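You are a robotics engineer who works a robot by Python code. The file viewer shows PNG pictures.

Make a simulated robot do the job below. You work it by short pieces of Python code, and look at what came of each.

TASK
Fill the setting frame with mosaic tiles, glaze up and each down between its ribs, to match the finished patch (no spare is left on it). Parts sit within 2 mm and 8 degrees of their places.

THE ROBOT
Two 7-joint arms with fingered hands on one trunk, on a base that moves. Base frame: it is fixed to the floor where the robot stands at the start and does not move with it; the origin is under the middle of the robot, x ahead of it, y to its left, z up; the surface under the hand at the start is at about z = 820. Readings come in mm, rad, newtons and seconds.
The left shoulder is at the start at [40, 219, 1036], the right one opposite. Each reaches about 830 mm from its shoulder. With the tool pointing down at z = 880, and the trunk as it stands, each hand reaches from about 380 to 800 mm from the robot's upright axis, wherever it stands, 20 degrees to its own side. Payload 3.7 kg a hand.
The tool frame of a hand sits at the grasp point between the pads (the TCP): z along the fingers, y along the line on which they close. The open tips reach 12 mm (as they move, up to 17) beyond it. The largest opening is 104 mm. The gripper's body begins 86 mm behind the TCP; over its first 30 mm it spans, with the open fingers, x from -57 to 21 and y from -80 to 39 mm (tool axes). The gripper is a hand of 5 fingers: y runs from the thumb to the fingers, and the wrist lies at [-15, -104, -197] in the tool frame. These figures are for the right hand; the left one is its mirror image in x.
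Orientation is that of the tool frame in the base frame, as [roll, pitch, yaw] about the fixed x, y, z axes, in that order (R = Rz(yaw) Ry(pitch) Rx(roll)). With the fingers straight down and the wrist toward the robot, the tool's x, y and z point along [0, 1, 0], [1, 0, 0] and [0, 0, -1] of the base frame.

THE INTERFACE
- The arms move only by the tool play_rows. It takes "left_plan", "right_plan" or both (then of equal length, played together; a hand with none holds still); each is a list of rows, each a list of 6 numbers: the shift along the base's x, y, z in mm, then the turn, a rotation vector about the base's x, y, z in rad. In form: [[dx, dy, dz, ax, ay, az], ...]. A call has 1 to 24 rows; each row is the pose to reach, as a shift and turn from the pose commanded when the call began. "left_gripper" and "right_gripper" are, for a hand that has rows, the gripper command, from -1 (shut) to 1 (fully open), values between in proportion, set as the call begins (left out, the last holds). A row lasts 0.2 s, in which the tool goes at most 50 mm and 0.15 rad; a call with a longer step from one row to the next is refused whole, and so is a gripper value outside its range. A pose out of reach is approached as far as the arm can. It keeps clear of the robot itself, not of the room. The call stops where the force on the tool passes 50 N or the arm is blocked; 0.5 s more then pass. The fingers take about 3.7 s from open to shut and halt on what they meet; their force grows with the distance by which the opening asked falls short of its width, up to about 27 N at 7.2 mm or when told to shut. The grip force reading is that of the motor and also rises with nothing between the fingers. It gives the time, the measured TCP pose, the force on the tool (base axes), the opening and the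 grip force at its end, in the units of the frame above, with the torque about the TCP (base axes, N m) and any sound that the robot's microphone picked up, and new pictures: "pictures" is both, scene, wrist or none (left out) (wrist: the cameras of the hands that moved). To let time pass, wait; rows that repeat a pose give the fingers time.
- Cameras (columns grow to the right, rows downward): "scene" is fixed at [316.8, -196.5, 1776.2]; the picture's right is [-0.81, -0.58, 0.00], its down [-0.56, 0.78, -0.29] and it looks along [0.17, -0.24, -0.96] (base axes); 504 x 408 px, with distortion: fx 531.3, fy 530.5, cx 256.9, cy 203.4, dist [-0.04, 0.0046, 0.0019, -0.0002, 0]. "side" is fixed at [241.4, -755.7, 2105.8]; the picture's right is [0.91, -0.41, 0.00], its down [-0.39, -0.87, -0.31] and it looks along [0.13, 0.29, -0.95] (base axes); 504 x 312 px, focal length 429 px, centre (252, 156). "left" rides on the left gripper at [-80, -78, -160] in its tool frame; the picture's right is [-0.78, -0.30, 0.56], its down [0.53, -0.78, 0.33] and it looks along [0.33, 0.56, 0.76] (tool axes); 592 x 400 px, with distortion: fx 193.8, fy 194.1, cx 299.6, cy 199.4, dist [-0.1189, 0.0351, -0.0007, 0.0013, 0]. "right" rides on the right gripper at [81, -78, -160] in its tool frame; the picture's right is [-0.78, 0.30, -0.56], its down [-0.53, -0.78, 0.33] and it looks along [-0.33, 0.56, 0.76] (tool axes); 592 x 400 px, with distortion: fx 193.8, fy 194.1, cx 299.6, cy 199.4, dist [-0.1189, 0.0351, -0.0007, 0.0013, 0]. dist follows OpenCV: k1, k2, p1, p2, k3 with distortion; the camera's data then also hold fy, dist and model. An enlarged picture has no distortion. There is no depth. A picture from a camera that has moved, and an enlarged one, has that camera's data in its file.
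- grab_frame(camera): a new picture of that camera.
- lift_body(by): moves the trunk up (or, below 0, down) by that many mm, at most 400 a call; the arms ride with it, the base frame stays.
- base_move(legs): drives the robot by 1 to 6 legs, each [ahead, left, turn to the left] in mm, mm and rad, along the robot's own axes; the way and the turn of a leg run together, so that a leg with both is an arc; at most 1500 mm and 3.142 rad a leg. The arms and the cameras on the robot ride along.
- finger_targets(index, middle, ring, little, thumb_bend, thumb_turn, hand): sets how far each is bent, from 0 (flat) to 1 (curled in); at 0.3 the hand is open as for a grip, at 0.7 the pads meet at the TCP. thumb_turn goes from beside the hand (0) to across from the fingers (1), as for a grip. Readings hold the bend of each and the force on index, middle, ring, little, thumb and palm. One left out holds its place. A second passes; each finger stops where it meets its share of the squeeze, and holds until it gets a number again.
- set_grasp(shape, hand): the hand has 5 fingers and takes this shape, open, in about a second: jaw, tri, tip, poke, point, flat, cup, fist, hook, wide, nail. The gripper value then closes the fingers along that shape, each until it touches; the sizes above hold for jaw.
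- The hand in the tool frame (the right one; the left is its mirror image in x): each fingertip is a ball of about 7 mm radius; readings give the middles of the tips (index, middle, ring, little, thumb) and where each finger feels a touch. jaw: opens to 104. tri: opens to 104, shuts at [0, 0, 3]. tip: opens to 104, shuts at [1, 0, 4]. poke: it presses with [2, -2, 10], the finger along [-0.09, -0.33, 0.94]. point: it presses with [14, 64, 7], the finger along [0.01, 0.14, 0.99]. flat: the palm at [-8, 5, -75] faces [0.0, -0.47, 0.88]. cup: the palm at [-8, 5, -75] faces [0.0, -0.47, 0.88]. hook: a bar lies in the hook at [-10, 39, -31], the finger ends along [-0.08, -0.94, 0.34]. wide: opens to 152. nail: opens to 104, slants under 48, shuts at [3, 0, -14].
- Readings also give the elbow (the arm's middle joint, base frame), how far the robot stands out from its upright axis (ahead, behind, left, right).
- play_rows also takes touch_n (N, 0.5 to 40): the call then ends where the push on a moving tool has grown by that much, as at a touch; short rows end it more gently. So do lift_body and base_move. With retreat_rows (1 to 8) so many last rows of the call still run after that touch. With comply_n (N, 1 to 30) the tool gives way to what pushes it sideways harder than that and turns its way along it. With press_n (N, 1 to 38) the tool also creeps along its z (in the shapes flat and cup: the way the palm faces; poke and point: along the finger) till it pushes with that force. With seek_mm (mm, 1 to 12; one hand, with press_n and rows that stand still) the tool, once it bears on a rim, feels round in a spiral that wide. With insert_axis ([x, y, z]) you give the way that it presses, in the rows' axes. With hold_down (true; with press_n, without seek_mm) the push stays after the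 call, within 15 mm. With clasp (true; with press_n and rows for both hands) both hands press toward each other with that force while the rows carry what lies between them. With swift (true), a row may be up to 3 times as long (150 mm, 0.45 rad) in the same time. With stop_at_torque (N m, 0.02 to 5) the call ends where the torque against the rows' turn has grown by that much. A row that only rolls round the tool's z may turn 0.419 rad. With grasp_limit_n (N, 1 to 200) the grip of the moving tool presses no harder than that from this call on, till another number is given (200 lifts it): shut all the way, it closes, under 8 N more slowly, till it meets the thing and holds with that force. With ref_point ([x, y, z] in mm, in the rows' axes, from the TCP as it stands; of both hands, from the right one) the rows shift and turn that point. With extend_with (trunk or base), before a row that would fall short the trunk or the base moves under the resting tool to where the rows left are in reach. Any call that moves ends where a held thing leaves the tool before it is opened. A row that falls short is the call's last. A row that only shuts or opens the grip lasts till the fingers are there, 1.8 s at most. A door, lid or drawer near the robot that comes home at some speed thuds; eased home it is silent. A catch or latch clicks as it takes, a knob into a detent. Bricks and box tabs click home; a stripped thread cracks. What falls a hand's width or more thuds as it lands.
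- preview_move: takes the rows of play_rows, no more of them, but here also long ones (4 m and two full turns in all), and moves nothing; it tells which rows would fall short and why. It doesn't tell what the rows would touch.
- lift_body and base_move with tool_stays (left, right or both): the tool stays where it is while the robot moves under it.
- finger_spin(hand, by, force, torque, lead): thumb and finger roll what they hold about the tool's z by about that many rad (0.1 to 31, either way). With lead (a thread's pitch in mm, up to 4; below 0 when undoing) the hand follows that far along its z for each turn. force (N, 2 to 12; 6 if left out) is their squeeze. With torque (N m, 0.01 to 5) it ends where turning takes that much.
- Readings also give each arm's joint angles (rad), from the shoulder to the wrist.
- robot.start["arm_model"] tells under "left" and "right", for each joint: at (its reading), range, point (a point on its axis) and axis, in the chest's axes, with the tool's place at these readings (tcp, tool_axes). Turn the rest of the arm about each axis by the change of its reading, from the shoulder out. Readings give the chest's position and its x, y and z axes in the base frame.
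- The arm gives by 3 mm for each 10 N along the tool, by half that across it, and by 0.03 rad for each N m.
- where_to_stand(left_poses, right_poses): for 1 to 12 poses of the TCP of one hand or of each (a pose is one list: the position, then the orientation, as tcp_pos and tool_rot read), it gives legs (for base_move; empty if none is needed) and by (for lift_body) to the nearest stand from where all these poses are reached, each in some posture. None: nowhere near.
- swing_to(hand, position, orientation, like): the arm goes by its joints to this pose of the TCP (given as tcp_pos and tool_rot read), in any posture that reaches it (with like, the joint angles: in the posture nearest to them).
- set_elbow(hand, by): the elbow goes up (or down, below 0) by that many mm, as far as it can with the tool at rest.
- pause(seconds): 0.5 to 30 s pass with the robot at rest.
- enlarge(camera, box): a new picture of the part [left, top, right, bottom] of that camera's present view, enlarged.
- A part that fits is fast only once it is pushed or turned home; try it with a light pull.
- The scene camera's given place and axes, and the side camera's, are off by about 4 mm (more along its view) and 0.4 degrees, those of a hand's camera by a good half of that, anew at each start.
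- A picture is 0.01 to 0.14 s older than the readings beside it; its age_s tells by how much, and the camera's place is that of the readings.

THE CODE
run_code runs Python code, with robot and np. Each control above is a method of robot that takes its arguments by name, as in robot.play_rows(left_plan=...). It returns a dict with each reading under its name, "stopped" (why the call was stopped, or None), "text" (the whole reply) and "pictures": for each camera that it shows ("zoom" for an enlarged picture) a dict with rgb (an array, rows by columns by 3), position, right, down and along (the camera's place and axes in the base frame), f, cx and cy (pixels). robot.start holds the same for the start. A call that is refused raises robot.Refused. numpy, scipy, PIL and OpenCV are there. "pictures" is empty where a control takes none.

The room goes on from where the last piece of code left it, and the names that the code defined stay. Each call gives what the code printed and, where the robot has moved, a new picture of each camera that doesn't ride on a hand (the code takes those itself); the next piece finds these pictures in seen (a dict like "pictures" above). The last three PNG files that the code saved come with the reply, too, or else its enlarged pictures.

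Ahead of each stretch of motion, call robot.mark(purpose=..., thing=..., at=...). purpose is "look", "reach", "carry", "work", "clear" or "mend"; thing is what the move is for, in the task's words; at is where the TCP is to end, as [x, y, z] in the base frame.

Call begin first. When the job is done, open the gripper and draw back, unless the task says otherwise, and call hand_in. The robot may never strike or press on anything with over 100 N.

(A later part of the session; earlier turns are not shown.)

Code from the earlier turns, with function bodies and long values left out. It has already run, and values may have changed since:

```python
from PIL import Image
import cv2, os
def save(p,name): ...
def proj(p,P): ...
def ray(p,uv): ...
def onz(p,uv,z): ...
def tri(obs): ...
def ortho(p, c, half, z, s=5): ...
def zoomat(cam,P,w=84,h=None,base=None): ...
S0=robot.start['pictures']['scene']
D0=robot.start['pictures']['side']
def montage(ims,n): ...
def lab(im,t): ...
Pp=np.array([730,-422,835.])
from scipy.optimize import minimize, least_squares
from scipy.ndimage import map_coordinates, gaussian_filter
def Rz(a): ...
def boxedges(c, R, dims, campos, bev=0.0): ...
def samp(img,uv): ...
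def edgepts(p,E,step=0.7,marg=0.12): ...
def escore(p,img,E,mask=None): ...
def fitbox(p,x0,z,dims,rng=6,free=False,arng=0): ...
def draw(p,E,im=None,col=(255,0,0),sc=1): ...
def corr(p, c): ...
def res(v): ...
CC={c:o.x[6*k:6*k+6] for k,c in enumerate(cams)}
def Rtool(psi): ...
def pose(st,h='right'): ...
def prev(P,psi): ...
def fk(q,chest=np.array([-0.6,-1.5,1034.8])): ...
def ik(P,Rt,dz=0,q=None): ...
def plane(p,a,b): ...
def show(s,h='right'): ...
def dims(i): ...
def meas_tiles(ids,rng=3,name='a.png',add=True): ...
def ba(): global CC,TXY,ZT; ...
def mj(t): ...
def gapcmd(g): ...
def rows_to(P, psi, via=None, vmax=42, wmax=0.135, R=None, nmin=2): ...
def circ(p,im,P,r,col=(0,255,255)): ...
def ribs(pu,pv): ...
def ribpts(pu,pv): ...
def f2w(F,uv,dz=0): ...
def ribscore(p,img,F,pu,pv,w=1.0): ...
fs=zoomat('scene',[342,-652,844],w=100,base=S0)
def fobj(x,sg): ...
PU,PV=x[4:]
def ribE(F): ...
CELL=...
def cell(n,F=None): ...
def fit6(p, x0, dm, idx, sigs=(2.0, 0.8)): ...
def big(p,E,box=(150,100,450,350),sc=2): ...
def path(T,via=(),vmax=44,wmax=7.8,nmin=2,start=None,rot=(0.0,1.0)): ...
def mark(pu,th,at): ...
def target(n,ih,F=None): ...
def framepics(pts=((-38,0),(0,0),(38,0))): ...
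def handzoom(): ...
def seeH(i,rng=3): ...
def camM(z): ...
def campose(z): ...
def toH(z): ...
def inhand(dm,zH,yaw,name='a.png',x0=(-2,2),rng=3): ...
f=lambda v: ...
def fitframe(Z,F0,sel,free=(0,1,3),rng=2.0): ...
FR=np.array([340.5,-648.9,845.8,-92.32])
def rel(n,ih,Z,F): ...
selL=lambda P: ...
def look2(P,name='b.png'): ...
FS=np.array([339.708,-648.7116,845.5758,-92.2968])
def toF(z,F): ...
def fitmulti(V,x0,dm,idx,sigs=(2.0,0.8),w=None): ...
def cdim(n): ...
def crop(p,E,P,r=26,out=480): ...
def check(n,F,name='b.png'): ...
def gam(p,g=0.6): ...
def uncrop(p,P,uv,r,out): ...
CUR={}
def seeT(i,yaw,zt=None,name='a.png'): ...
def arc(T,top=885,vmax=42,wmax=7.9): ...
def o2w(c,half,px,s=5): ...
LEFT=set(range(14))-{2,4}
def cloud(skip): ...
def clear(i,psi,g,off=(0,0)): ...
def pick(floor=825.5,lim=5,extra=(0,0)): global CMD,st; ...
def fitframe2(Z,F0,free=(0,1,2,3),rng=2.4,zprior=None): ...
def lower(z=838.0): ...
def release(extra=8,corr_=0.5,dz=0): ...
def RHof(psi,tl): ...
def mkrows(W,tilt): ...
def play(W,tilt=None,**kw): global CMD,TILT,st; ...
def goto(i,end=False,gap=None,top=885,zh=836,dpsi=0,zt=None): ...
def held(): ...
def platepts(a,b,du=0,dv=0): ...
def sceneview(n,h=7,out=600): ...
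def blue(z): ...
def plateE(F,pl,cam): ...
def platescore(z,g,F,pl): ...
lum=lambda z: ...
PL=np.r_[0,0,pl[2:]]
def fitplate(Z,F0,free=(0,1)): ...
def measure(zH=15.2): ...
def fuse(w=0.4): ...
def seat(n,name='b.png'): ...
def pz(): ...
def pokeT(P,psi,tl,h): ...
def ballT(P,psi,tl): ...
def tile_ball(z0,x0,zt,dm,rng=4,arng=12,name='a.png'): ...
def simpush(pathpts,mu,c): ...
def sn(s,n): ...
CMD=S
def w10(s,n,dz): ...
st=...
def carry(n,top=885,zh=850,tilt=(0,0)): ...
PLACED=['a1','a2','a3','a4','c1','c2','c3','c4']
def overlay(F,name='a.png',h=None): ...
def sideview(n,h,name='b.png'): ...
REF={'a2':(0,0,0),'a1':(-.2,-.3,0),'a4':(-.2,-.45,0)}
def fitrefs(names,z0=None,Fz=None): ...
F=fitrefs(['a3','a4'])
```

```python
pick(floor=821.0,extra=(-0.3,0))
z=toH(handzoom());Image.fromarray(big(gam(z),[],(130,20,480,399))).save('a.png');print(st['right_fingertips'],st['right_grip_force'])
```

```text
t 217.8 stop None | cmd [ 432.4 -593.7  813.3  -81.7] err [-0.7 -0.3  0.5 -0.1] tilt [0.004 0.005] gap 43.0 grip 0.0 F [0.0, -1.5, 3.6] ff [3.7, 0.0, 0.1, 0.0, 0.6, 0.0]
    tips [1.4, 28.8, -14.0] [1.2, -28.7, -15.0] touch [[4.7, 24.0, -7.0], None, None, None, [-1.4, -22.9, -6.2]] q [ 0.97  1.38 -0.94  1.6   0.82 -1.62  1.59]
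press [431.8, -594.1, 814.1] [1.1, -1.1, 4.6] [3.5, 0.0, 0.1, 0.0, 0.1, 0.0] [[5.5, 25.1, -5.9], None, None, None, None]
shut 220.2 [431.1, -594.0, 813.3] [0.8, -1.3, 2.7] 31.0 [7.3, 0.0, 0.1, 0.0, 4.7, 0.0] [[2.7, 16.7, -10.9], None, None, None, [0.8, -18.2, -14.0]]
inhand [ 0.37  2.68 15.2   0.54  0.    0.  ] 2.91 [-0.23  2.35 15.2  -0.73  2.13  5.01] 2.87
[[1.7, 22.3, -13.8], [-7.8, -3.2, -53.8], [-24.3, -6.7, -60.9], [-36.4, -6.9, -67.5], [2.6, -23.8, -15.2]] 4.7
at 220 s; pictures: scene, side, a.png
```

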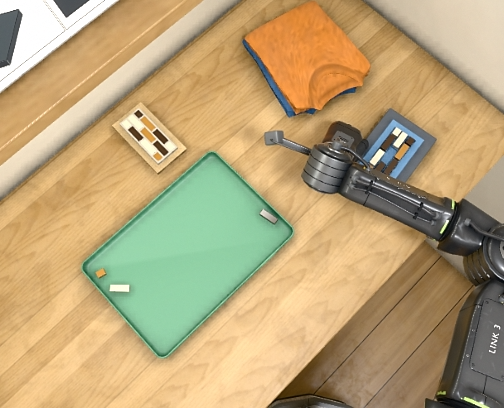

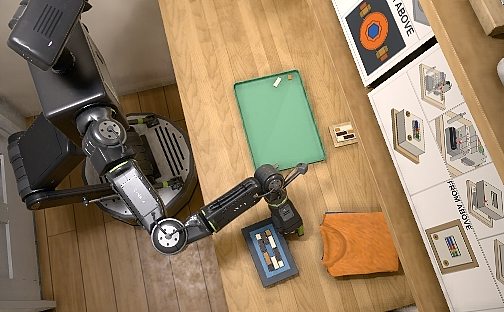

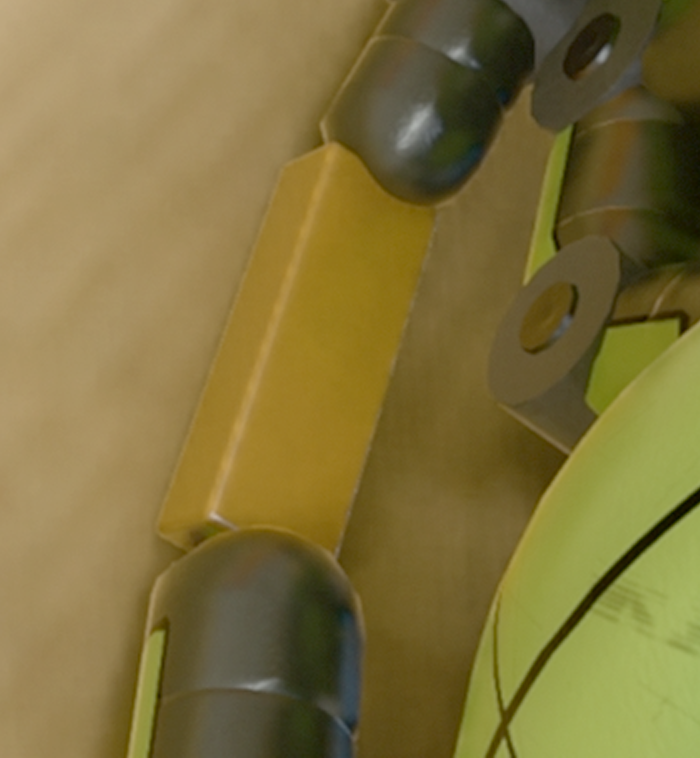

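```python
CMD[2]=813.2
carry('b2',top=888,zh=853,tilt=(1,0));os.replace('a.png','c.png')
F=fitrefs(['a2','a3']);d=rel('b2',CUR['ih'],[handzoom()],F);overlay(F)
```

```text
t 222.8 stop None | cmd [ 337.3 -648.5  853.   -92.9] err [ 0.6  0.9 -2.6  0.1] tilt [ 0.003 -0.014] gap 30.2 grip 5.0 F [0.5, -0.1, -0.2] ff [5.5, 0.0, 0.0, 0.1, 5.5, 0.0]
    tips [1.7, 22.3, -13.8] [2.6, -23.8, -15.2] touch [[0.6, 16.9, -13.0], None, None, None, [0.8, -19.2, -13.1]] q [ 0.93  1.68 -0.96  1.72  0.97 -1.6   1.68]
frame score 0.144 83 free z [ 338.7  -648.46  844.67  -92.33]
inhand [-0.12  3.02 15.2   1.2   0.    0.  ] 4.41 [ 0.1  3.  15.2  0.5  1.3  0.8] 4.44
F [ 338.56 -648.48  844.32  -92.32] to go [ -1.59  -0.87 -13.71] turn -0.8 camTCP-CMD [-0.2  0.8 -3.2]
F [ 339.64 -648.35  845.4   -92.33] to go [ -0.51  -0.73 -12.63] turn -0.8 camTCP-CMD [-0.2  0.8 -3.2]
scene: tile off (u right, v far) [ 0.13 -0.55] yaw 3.0 4.2
F [ 338.2  -649.9   844.52  -92.33] to go [ -1.95  -2.28 -13.51] turn -0.8 camTCP-CMD [-0.2  0.8 -3.2]
at 223 s; pictures: scene, side, c.png, a.png
```

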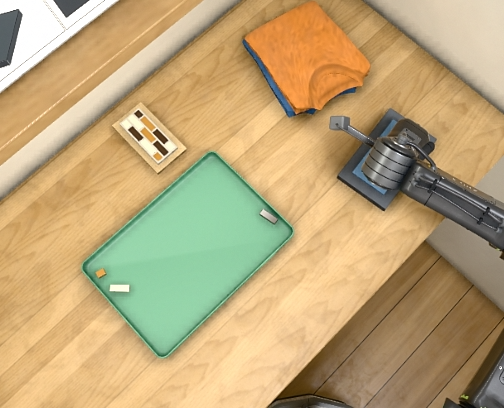

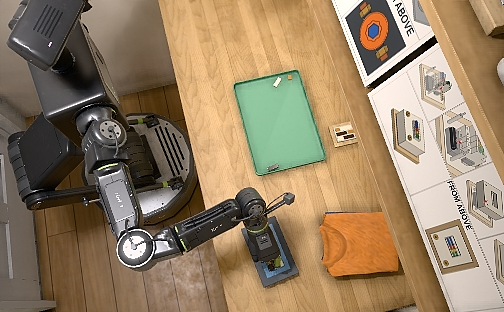

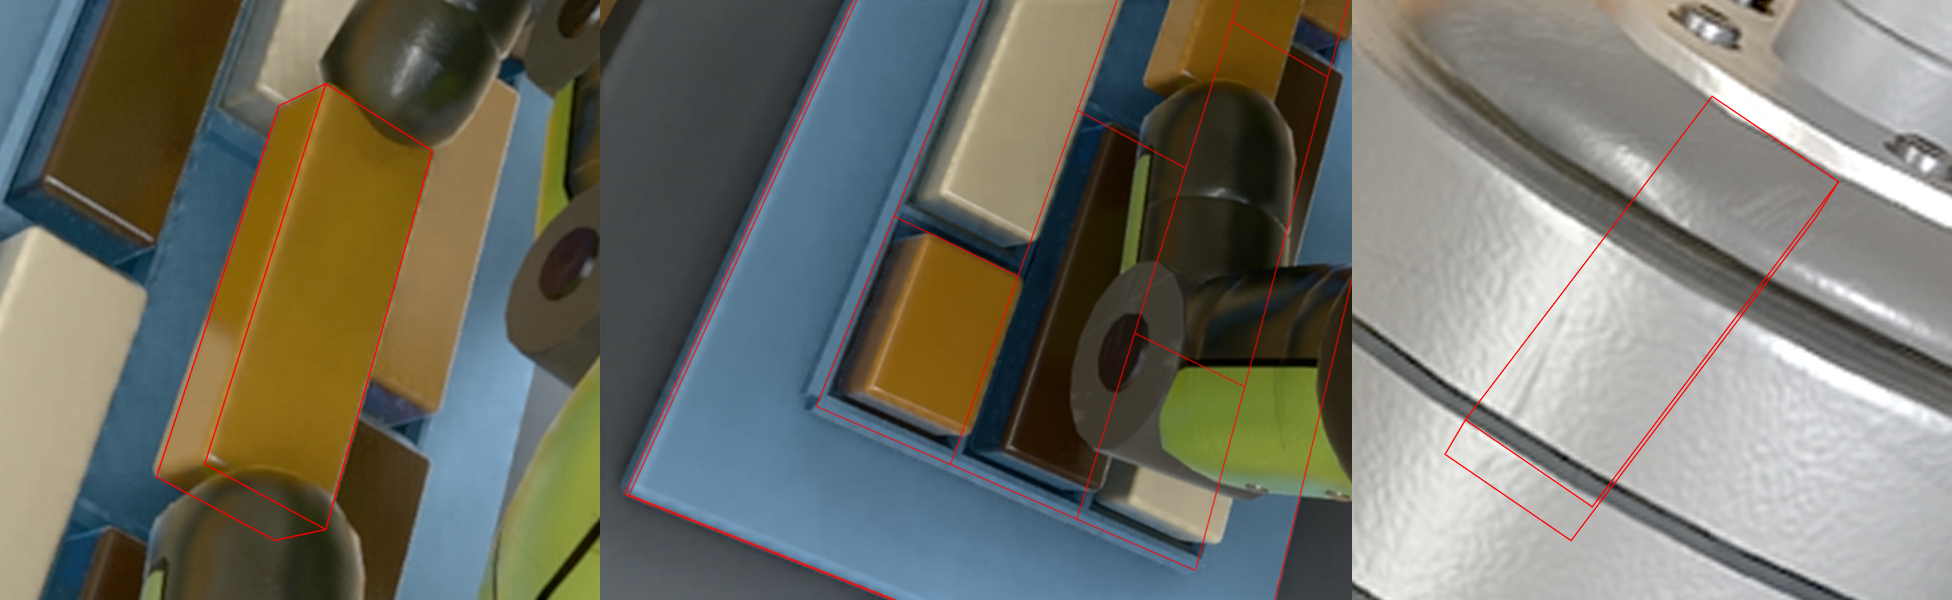

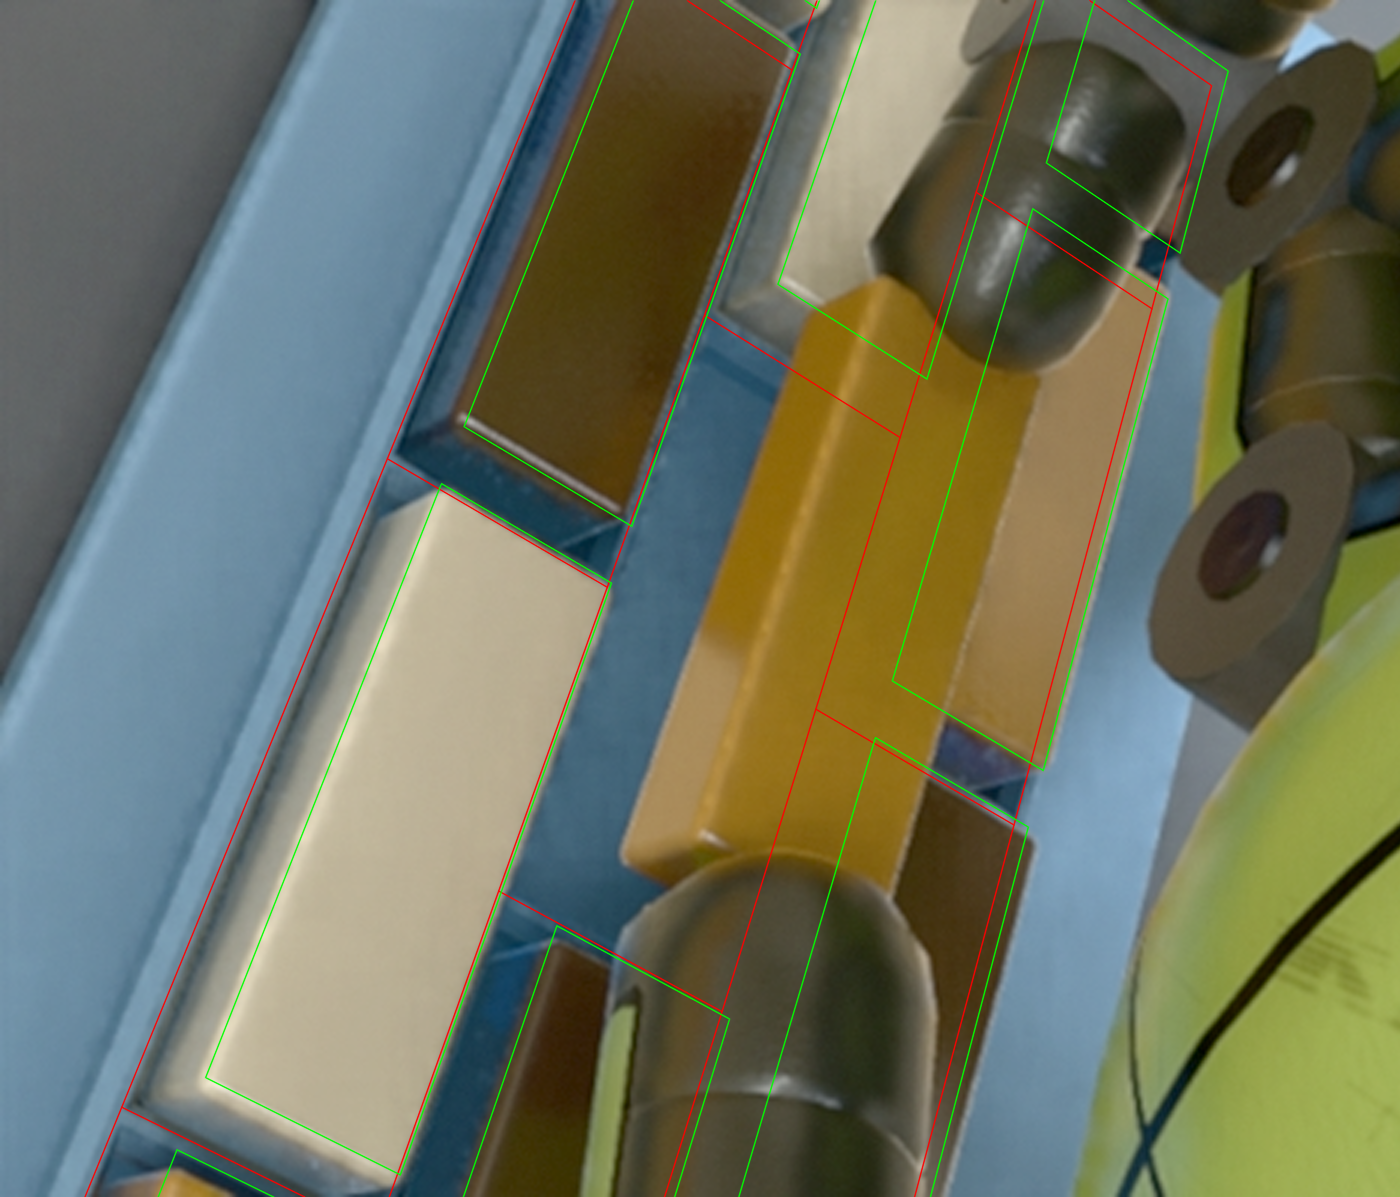

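```python
CUR['d']=np.array([-1.1,-1.7,0,-0.8]);lower(844.4);os.replace('a.png','c.png')
def fitrefs2(names):
    Z=framepics(((-30,10),(0,5),(35,10)));Zc=[corr(z,CC['right']) for z in Z];F=fitrefs(['a2','a3']);G=[gaussian_filter(z['rgb'].astype(float),(1.2,1.2,0)) for z in Zc]
    def sc(F): return sum(escore(z,g,[e for e in boxedges(f2w(F,np.array(CELL[n])*[PU,PV]+REF[n][:2],4.5),Rz(np.radians(F[3]+REF[n][2])),cdim(n),z['position']) if e[2]=='top'])*cdim(n)[0] for n in names for z,g in zip(Zc,G))
    best=None
    for dz in(-1,0,1,2):
        F1=F+[.45*dz,.45*dz,dz,0];o=minimize(lambda v:-sc(v),F1,method='Nelder-Mead',options=dict(initial_simplex=np.vstack([F1,F1+.2*np.eye(4)]),xatol=.02));
        if best is None or o.fun<best.fun: best=o
    return best.x
F=fitrefs(['a2','a3']);d=rel('b2',CUR['ih'],[handzoom()],F)
F=fitrefs2(['a1','a2','a4']);d=rel('b2',CUR['ih'],[handzoom()],F);overlay(F)
```

```text
t 224.0 stop None | cmd [ 336.2 -650.2  844.4  -93.7] err [ 0.6 -0.3 -0.3  0. ] tilt [ 0.003 -0.013] gap 30.2 grip 4.9 F [0.1, -0.3, -0.1] ff [5.5, 0.0, 0.0, 0.1, 5.6, 0.0]
    tips [1.7, 22.3, -13.8] [2.6, -23.8, -15.2] touch [[1.7, 17.0, -12.5], None, None, None, [1.3, -18.2, -12.3]] q [ 0.92  1.68 -0.97  1.71  0.97 -1.59  1.7 ]
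frame score 0.152 80 free z [ 339.86 -649.1   846.59  -92.28]
inhand [-1.25  3.04 15.2   1.68  0.    0.  ] 3.93 [-0.8  2.8 15.2  0.7  1.7  4.3] 3.97
F [ 339.71 -649.12  846.03  -92.3 ] to go [ 0.11  0.38 -5.09] turn -0.4 camTCP-CMD [ 0.3 -0.4 -1.5]
F [ 340.98 -648.84  847.34  -92.47] to go [ 1.38  0.67 -3.79] turn -0.6 camTCP-CMD [ 0.3 -0.4 -1.5]
scene: tile off (u right, v far) [ 0.61 -1.02] yaw 0.9 2.8
F [ 339.8  -649.7   846.23  -92.33] to go [ 0.2  -0.19 -4.89] turn -0.5 camTCP-CMD [ 0.3 -0.4 -1.5]
F [ 339.8  -649.81  846.36  -92.35] to go [ 0.2  -0.31 -4.76] turn -0.5 camTCP-CMD [ 0.3 -0.4 -1.5]
at 224 s; pictures: scene, side, c.png, a.png
```

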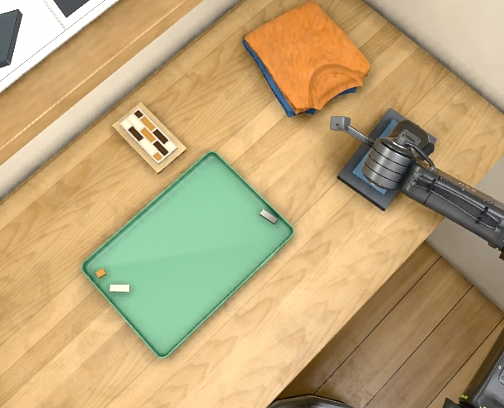

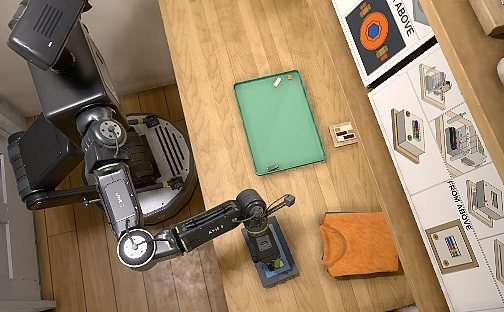

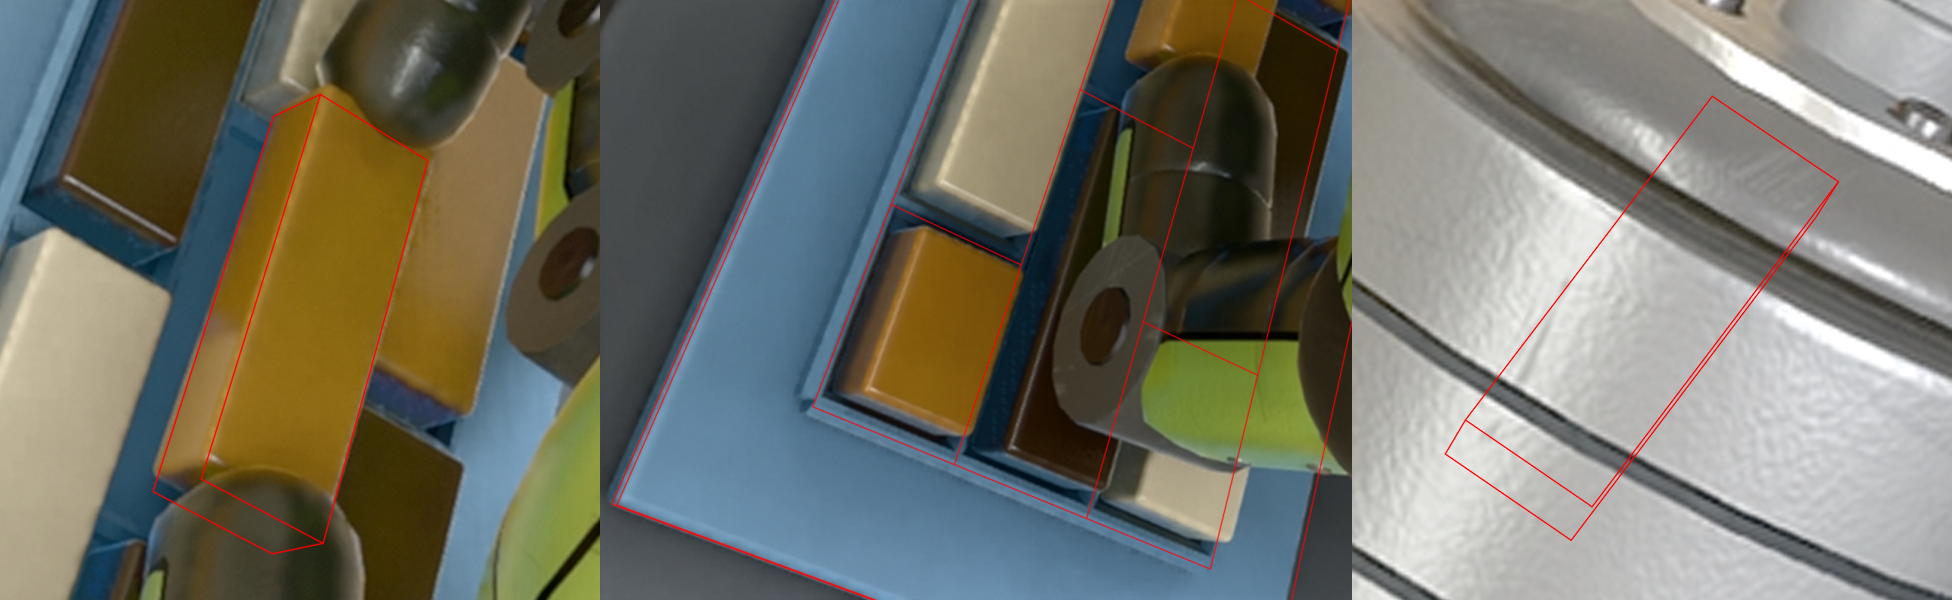

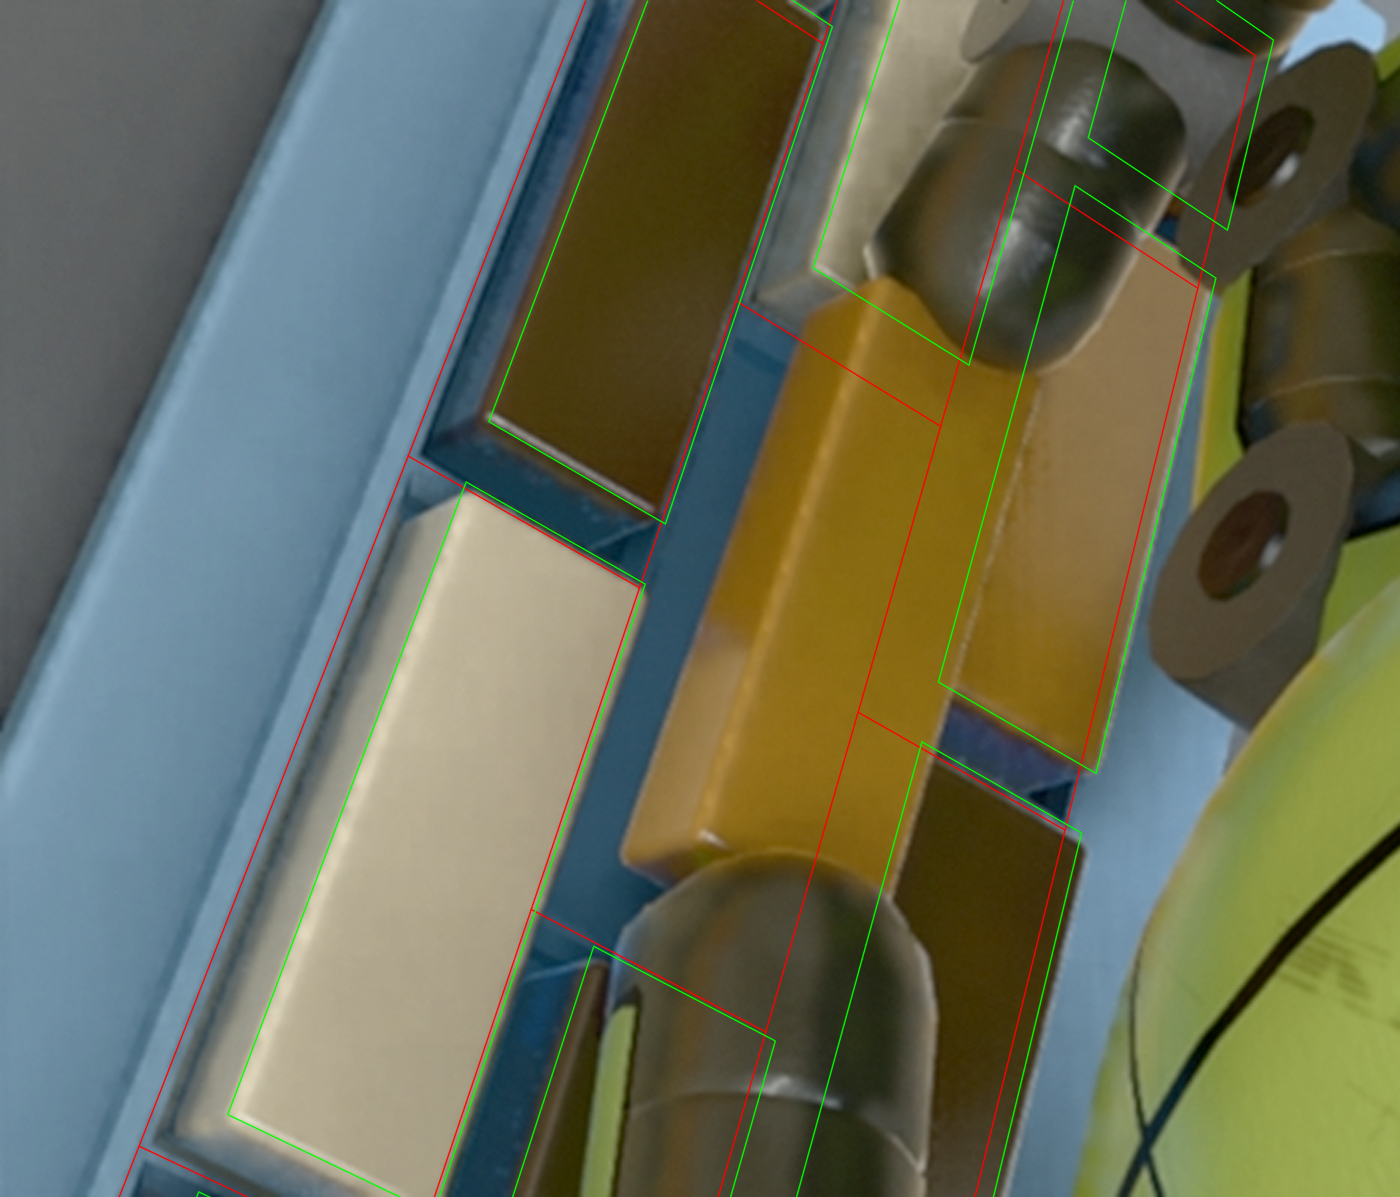

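```python
ihk=np.array([0.1,3.02,15.2,1.2,0,0]);CUR['ih']=ihk
play([CMD+[0.2,1.0,-0.5,0]])
F=fitrefs(['a2','a3']);d=rel('b2',ihk,[handzoom()],F)
F=fitrefs2(['a1','a2','a4']);d2=rel('b2',ihk,[handzoom()],F);overlay(F)
```

```text
t 224.5 stop None | cmd [ 336.4 -649.2  843.9  -93.7] err [ 0.1 -0.8  0.  -0. ] tilt [ 0.002 -0.016] gap 30.2 grip 4.8 F [-0.8, -0.2, 0.3] ff [5.8, 0.0, 0.0, 0.0, 6.1, 0.1]
    tips [1.7, 22.3, -13.8] [2.6, -23.8, -15.2] touch [[0.7, 17.4, -12.3], None, None, None, [0.7, -19.3, -12.2]] q [ 0.92  1.68 -0.97  1.71  0.97 -1.59  1.7 ]
F [ 340.4  -649.9   846.37  -92.33] to go [ 0.51  0.88 -4.41] turn 0.0 camTCP-CMD [ 0.5 -1.4 -1.3]
F [ 340.37 -650.22  846.05  -92.26] to go [ 0.48  0.56 -4.74] turn 0.1 camTCP-CMD [ 0.5 -1.4 -1.3]
at 224 s; pictures: scene, side, a.png
```

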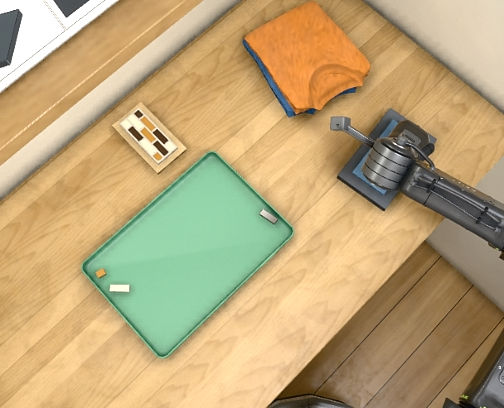

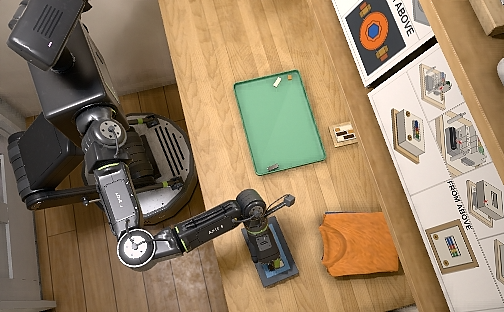

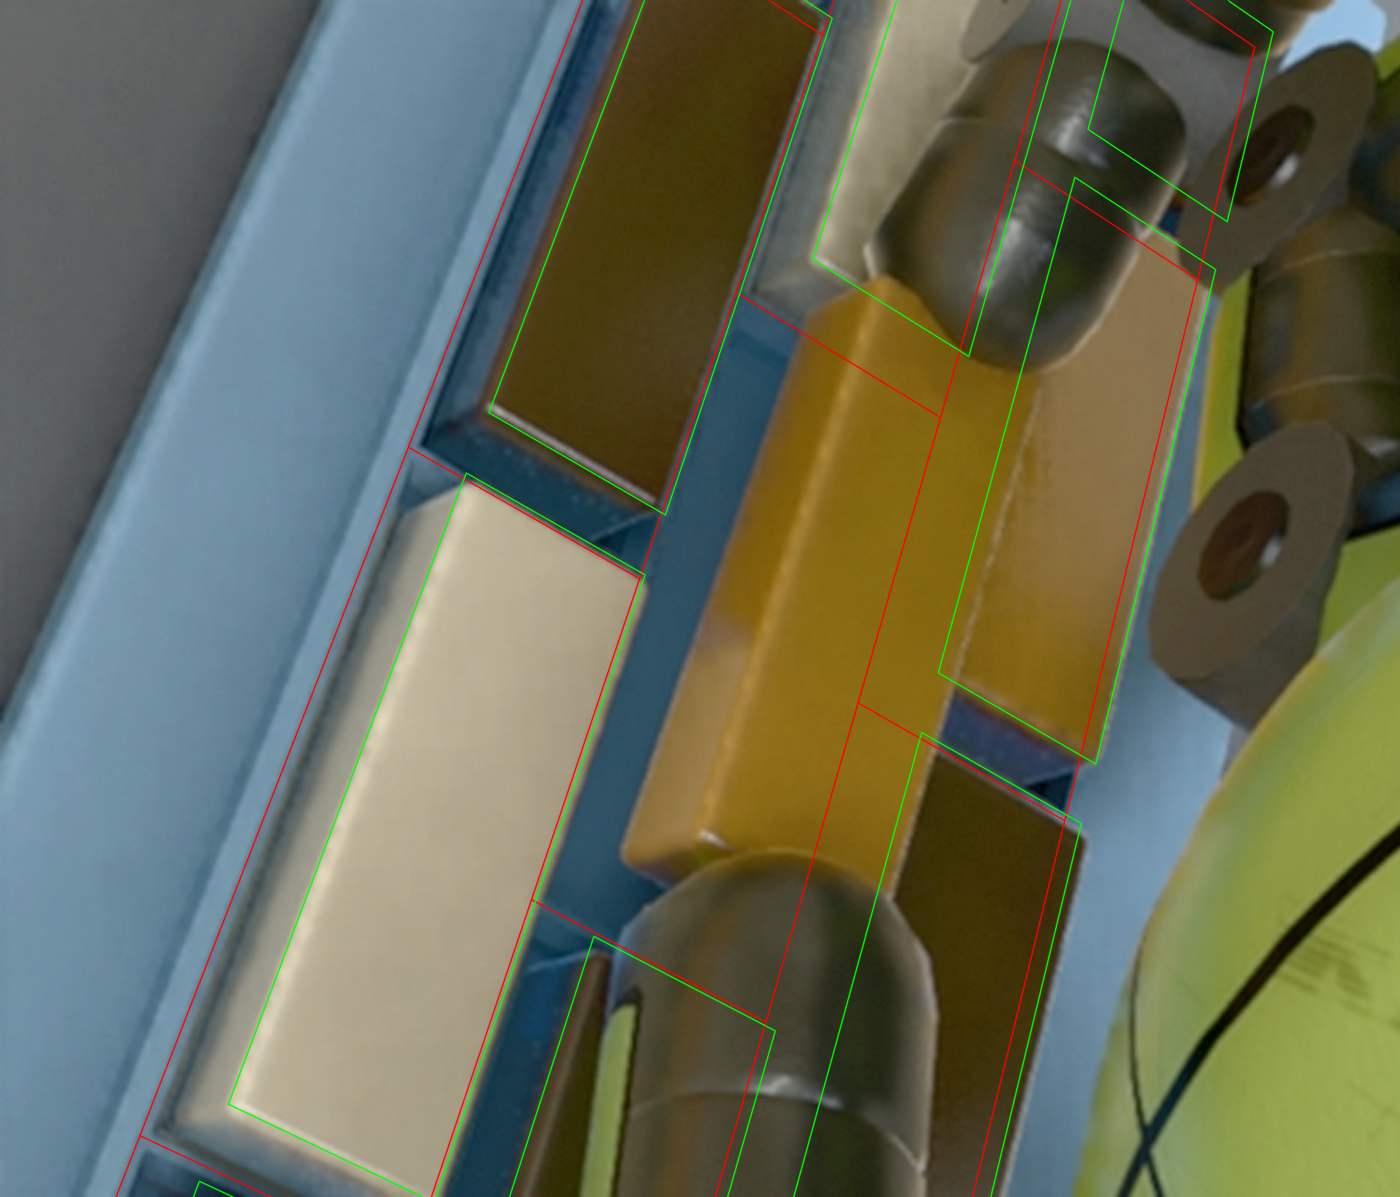

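```python
CUR['d']=np.array([0.5,0.7,0,0]);release(6,corr_=0.6,dz=0.3);PLACED.append('b2');os.remove('b.png')
F=fitrefs(['a2','a3']);overlay(F)
```

```text
t 225.8 stop None | cmd [ 336.7 -648.8  844.2  -93.7] err [-1.   0.2 -1.3  0.1] tilt [ 0.001 -0.016] gap 39.7 grip 0.0 F [1.2, -0.5, 0.8] ff [0.7, 0.0, 0.0, 0.1, 0.6, 0.0]
    tips [2.0, 25.6, -14.2] [1.1, -28.3, -14.6] touch [[4.7, 23.4, -6.3], None, None, None, [-1.2, -25.6, -7.0]] q [ 0.92  1.68 -0.97  1.72  0.97 -1.59  1.7 ]
at 226 s; pictures: scene, side, a.png
```

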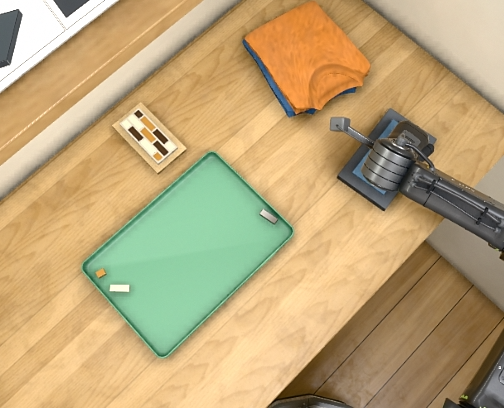

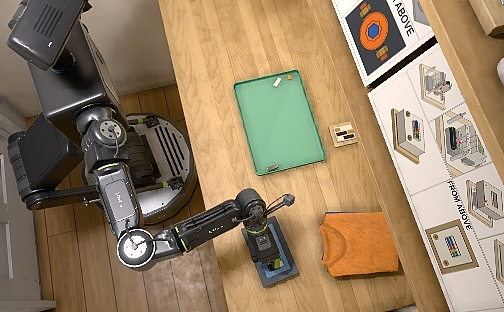

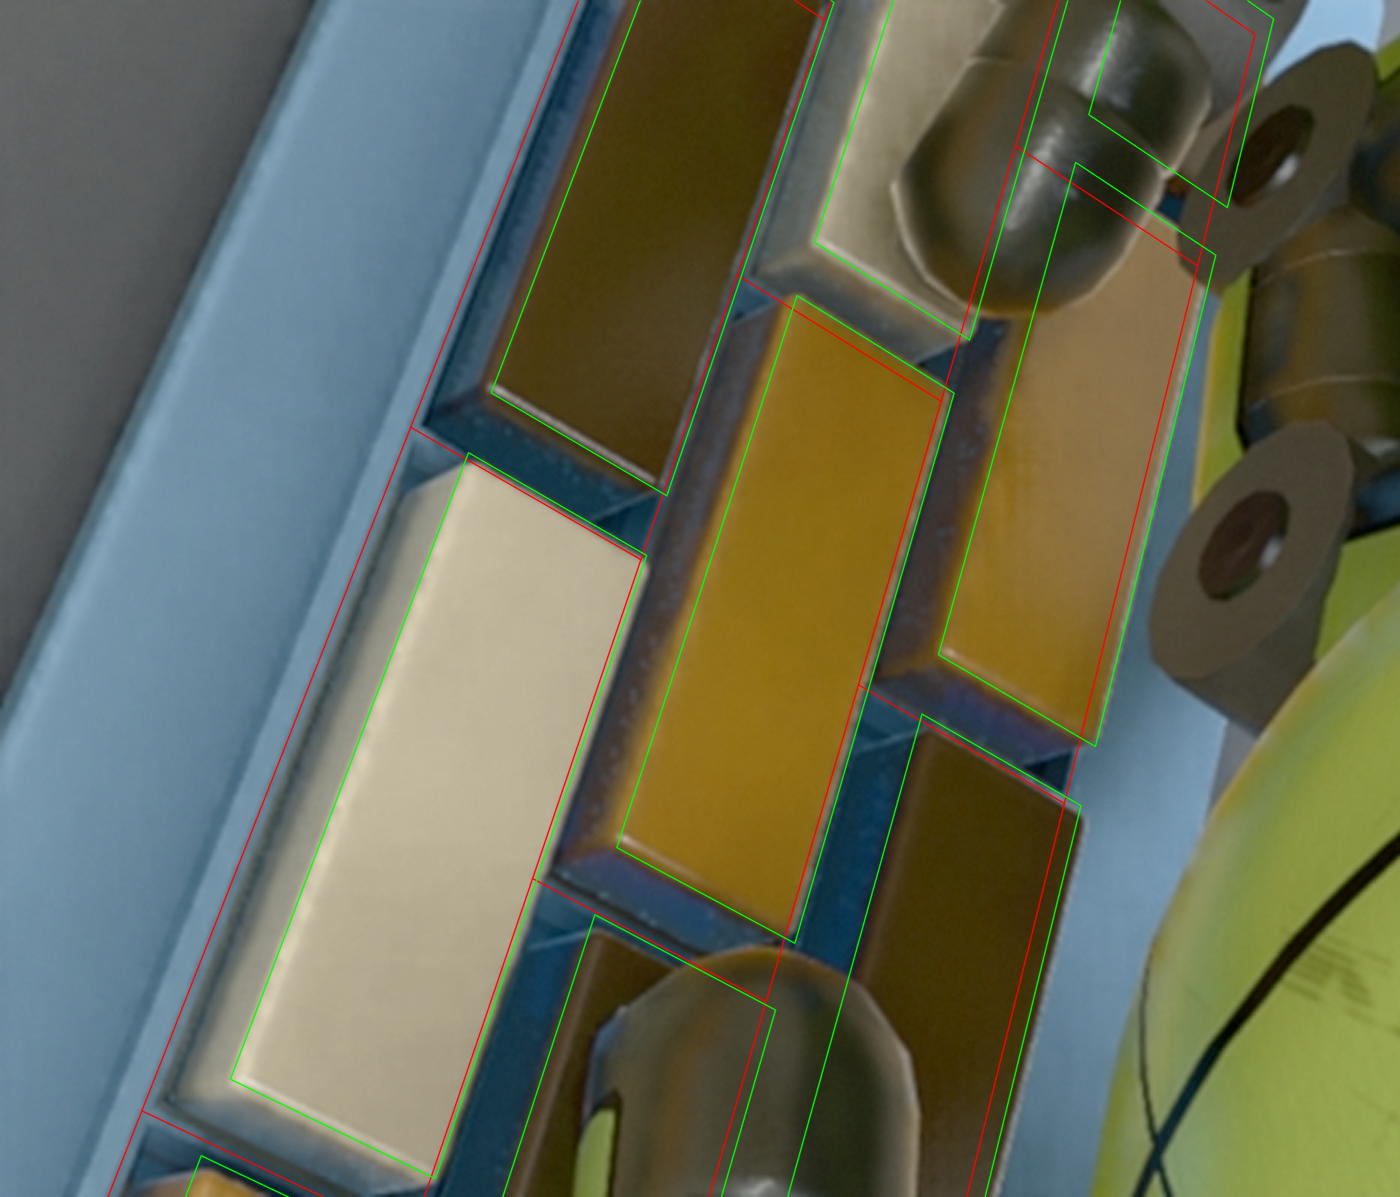

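```python
T=[470,-440,960,-50];mark('clear','filled setting frame',T)
W=arc(T,top=950)
tx=robot.preview_move(right_plan=mkrows(W,np.zeros(2)))['text'];print(tx[:60],W[:4].round(1))
if 'every row' in tx:
    play(W[:3]);play(W[3:],tilt=(0,0),right_gripper=1,grasp_limit_n=200)
za=corr(zoomat('scene',FR[:3],w=90,base=S0),CC['scene']);zb=corr(zoomat('side',FR[:3],w=90,base=D0),CC['side']);zp=corr(zoomat('scene',Pp,w=100,base=S0),CC['scene'])
def rot_ortho(z,c,ang,zz,s=8):
    return ortho(toF(z,np.array([c[0],c[1],0,ang+90])),(0,0),(32,66),zz,s)
Image.fromarray(np.vstack([lab(rot_ortho(za,FS,FS[3],850),'frame, scene'),lab(rot_ortho(zb,FS,FS[3],850),'frame, side'),lab(rot_ortho(zp,(741,-420),-10.5,836),'patch, turned')])).save('a.png')
```

```text
every row is in reach
right fingertips at the last pose, as  [[ 336.7 -648.8  849.1  -93.7]
 [ 336.8 -648.6  856.9  -93.7]
 [ 337.4 -647.7  867.6  -91.7]
 [ 340.  -643.7  883.4  -88.8]]
t 227.0 stop None | cmd [ 337.4 -647.7  867.6  -91.7] err [-0.1  0.1 -0.1  0.3] tilt [-0.   -0.01] gap 40.8 grip 0.0 F [0.0, 0.0, 0.1] ff [0.0, 0.0, 0.0, 0.0, 0.0, 0.0]
    tips [1.1, 26.3, -14.6] [0.1, -27.8, -15.5] touch None q [ 0.94  1.68 -0.92  1.72  0.98 -1.63  1.64]
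t 229.7 stop None | cmd [ 470. -440.  960.  -50.] err [-0.2  0.9 -0.8 -0.2] tilt [-0.004  0.006] gap 98.0 grip 0.1 F [0.2, 0.3, 0.5] ff [0.0, 0.1, 0.1, 0.0, 0.1, 0.1]
    tips [-0.1, 57.0, 3.4] [-0.7, -58.7, 1.6] touch None q [ 1.27  1.16 -0.77  1.85  0.89 -1.96  1.2 ]
at 230 s; pictures: scene, side, a.png
```

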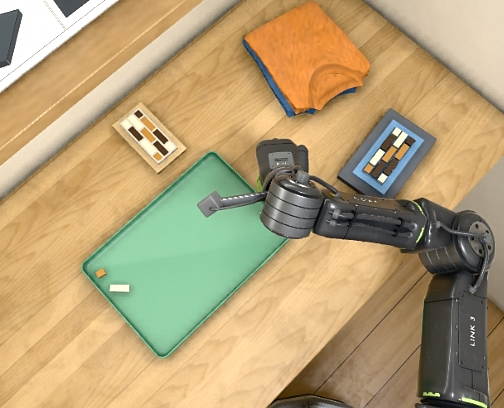

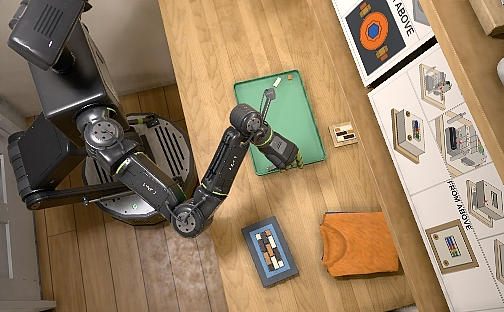

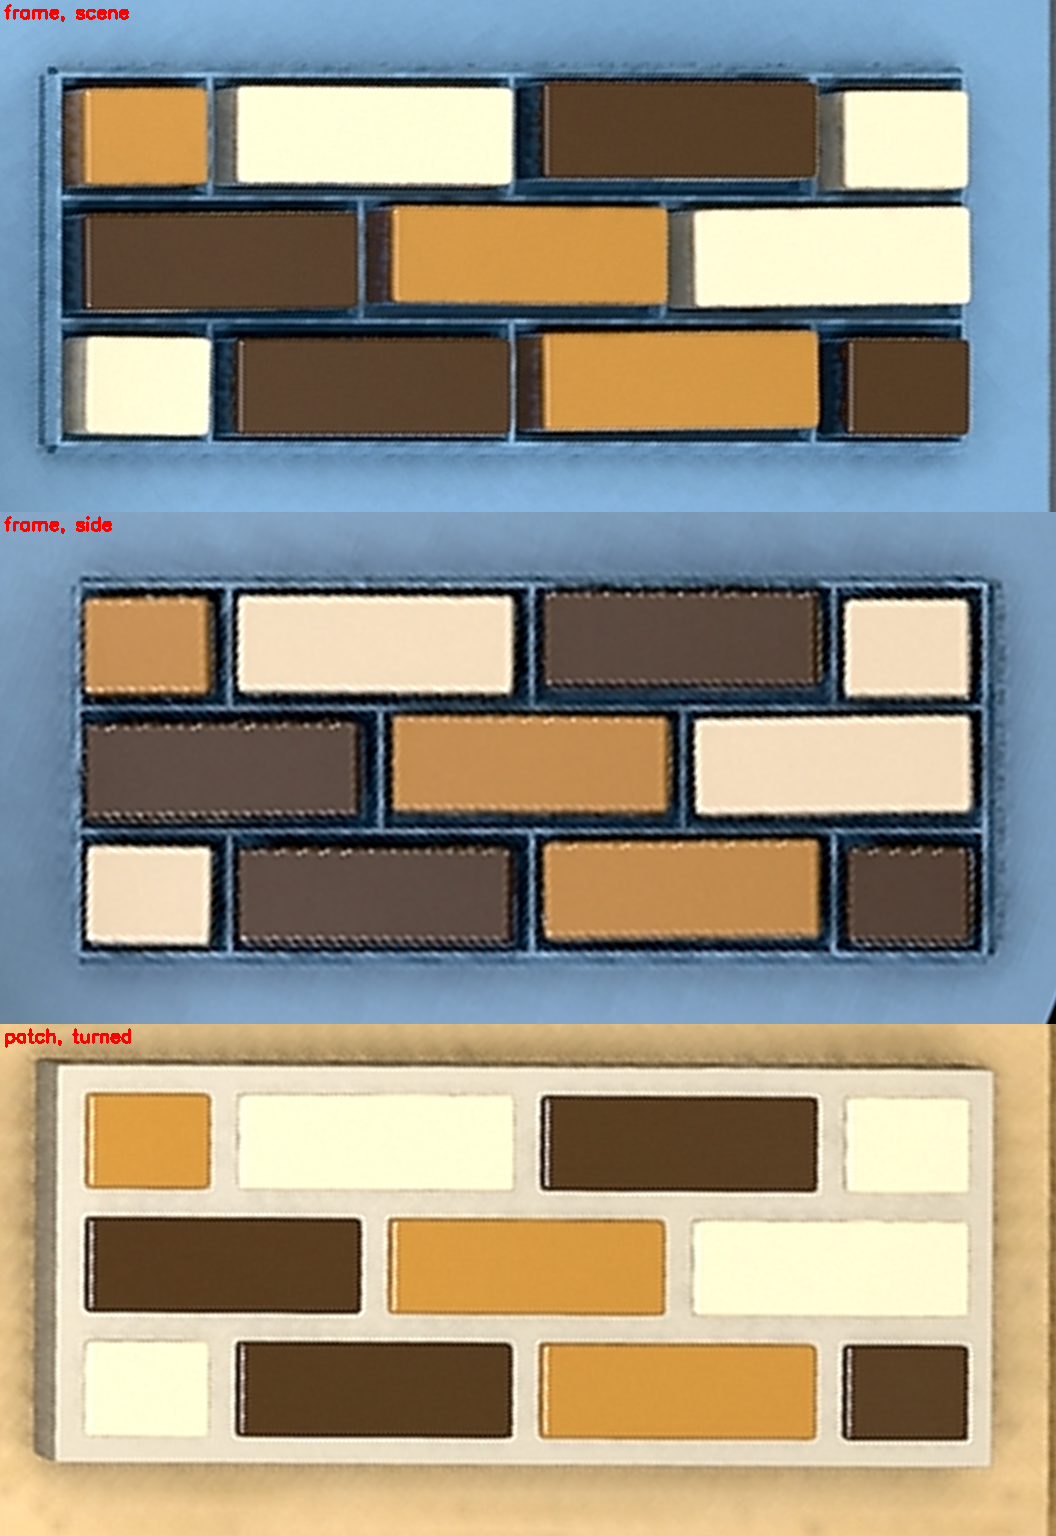

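```python
meas_tiles([3,8,11],rng=3,add=False)
print('frame then/now',fitplate([],FS) if False else '', [minimize(lambda v:-platescore(z,gaussian_filter(lum(z),(1,1,0)),np.array([v[0],v[1],FS[2],v[2]]),PL),FS[[0,1,3]],method='Nelder-Mead',options=dict(initial_simplex=np.vstack([FS[[0,1,3]],FS[[0,1,3]]+.3*np.eye(3)]))).x.round(2) for z in (corr(fs,CC['scene']),za)])
```

```text
3 [ 0.6  -0.61  0.32] 5.0
8 [-3. -3.  0.] 0.0
11 [-3. -3.  0.] 0.0
frame then/now  [array([ 339.4 , -648.39,  -92.33]), array([ 339.42, -648.42,  -92.36])]
at 233 s; pictures: a.png
```

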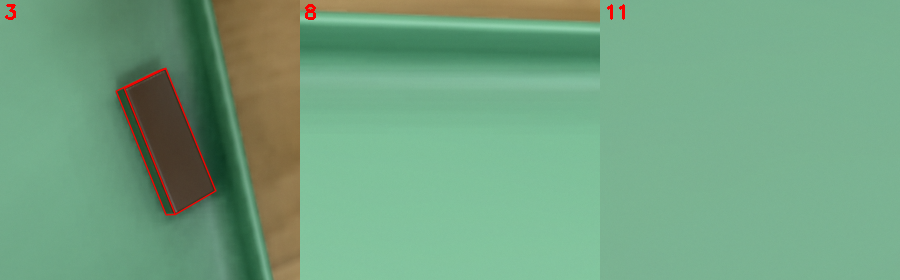

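Request:
hand_in()

```text
Handed in.
```

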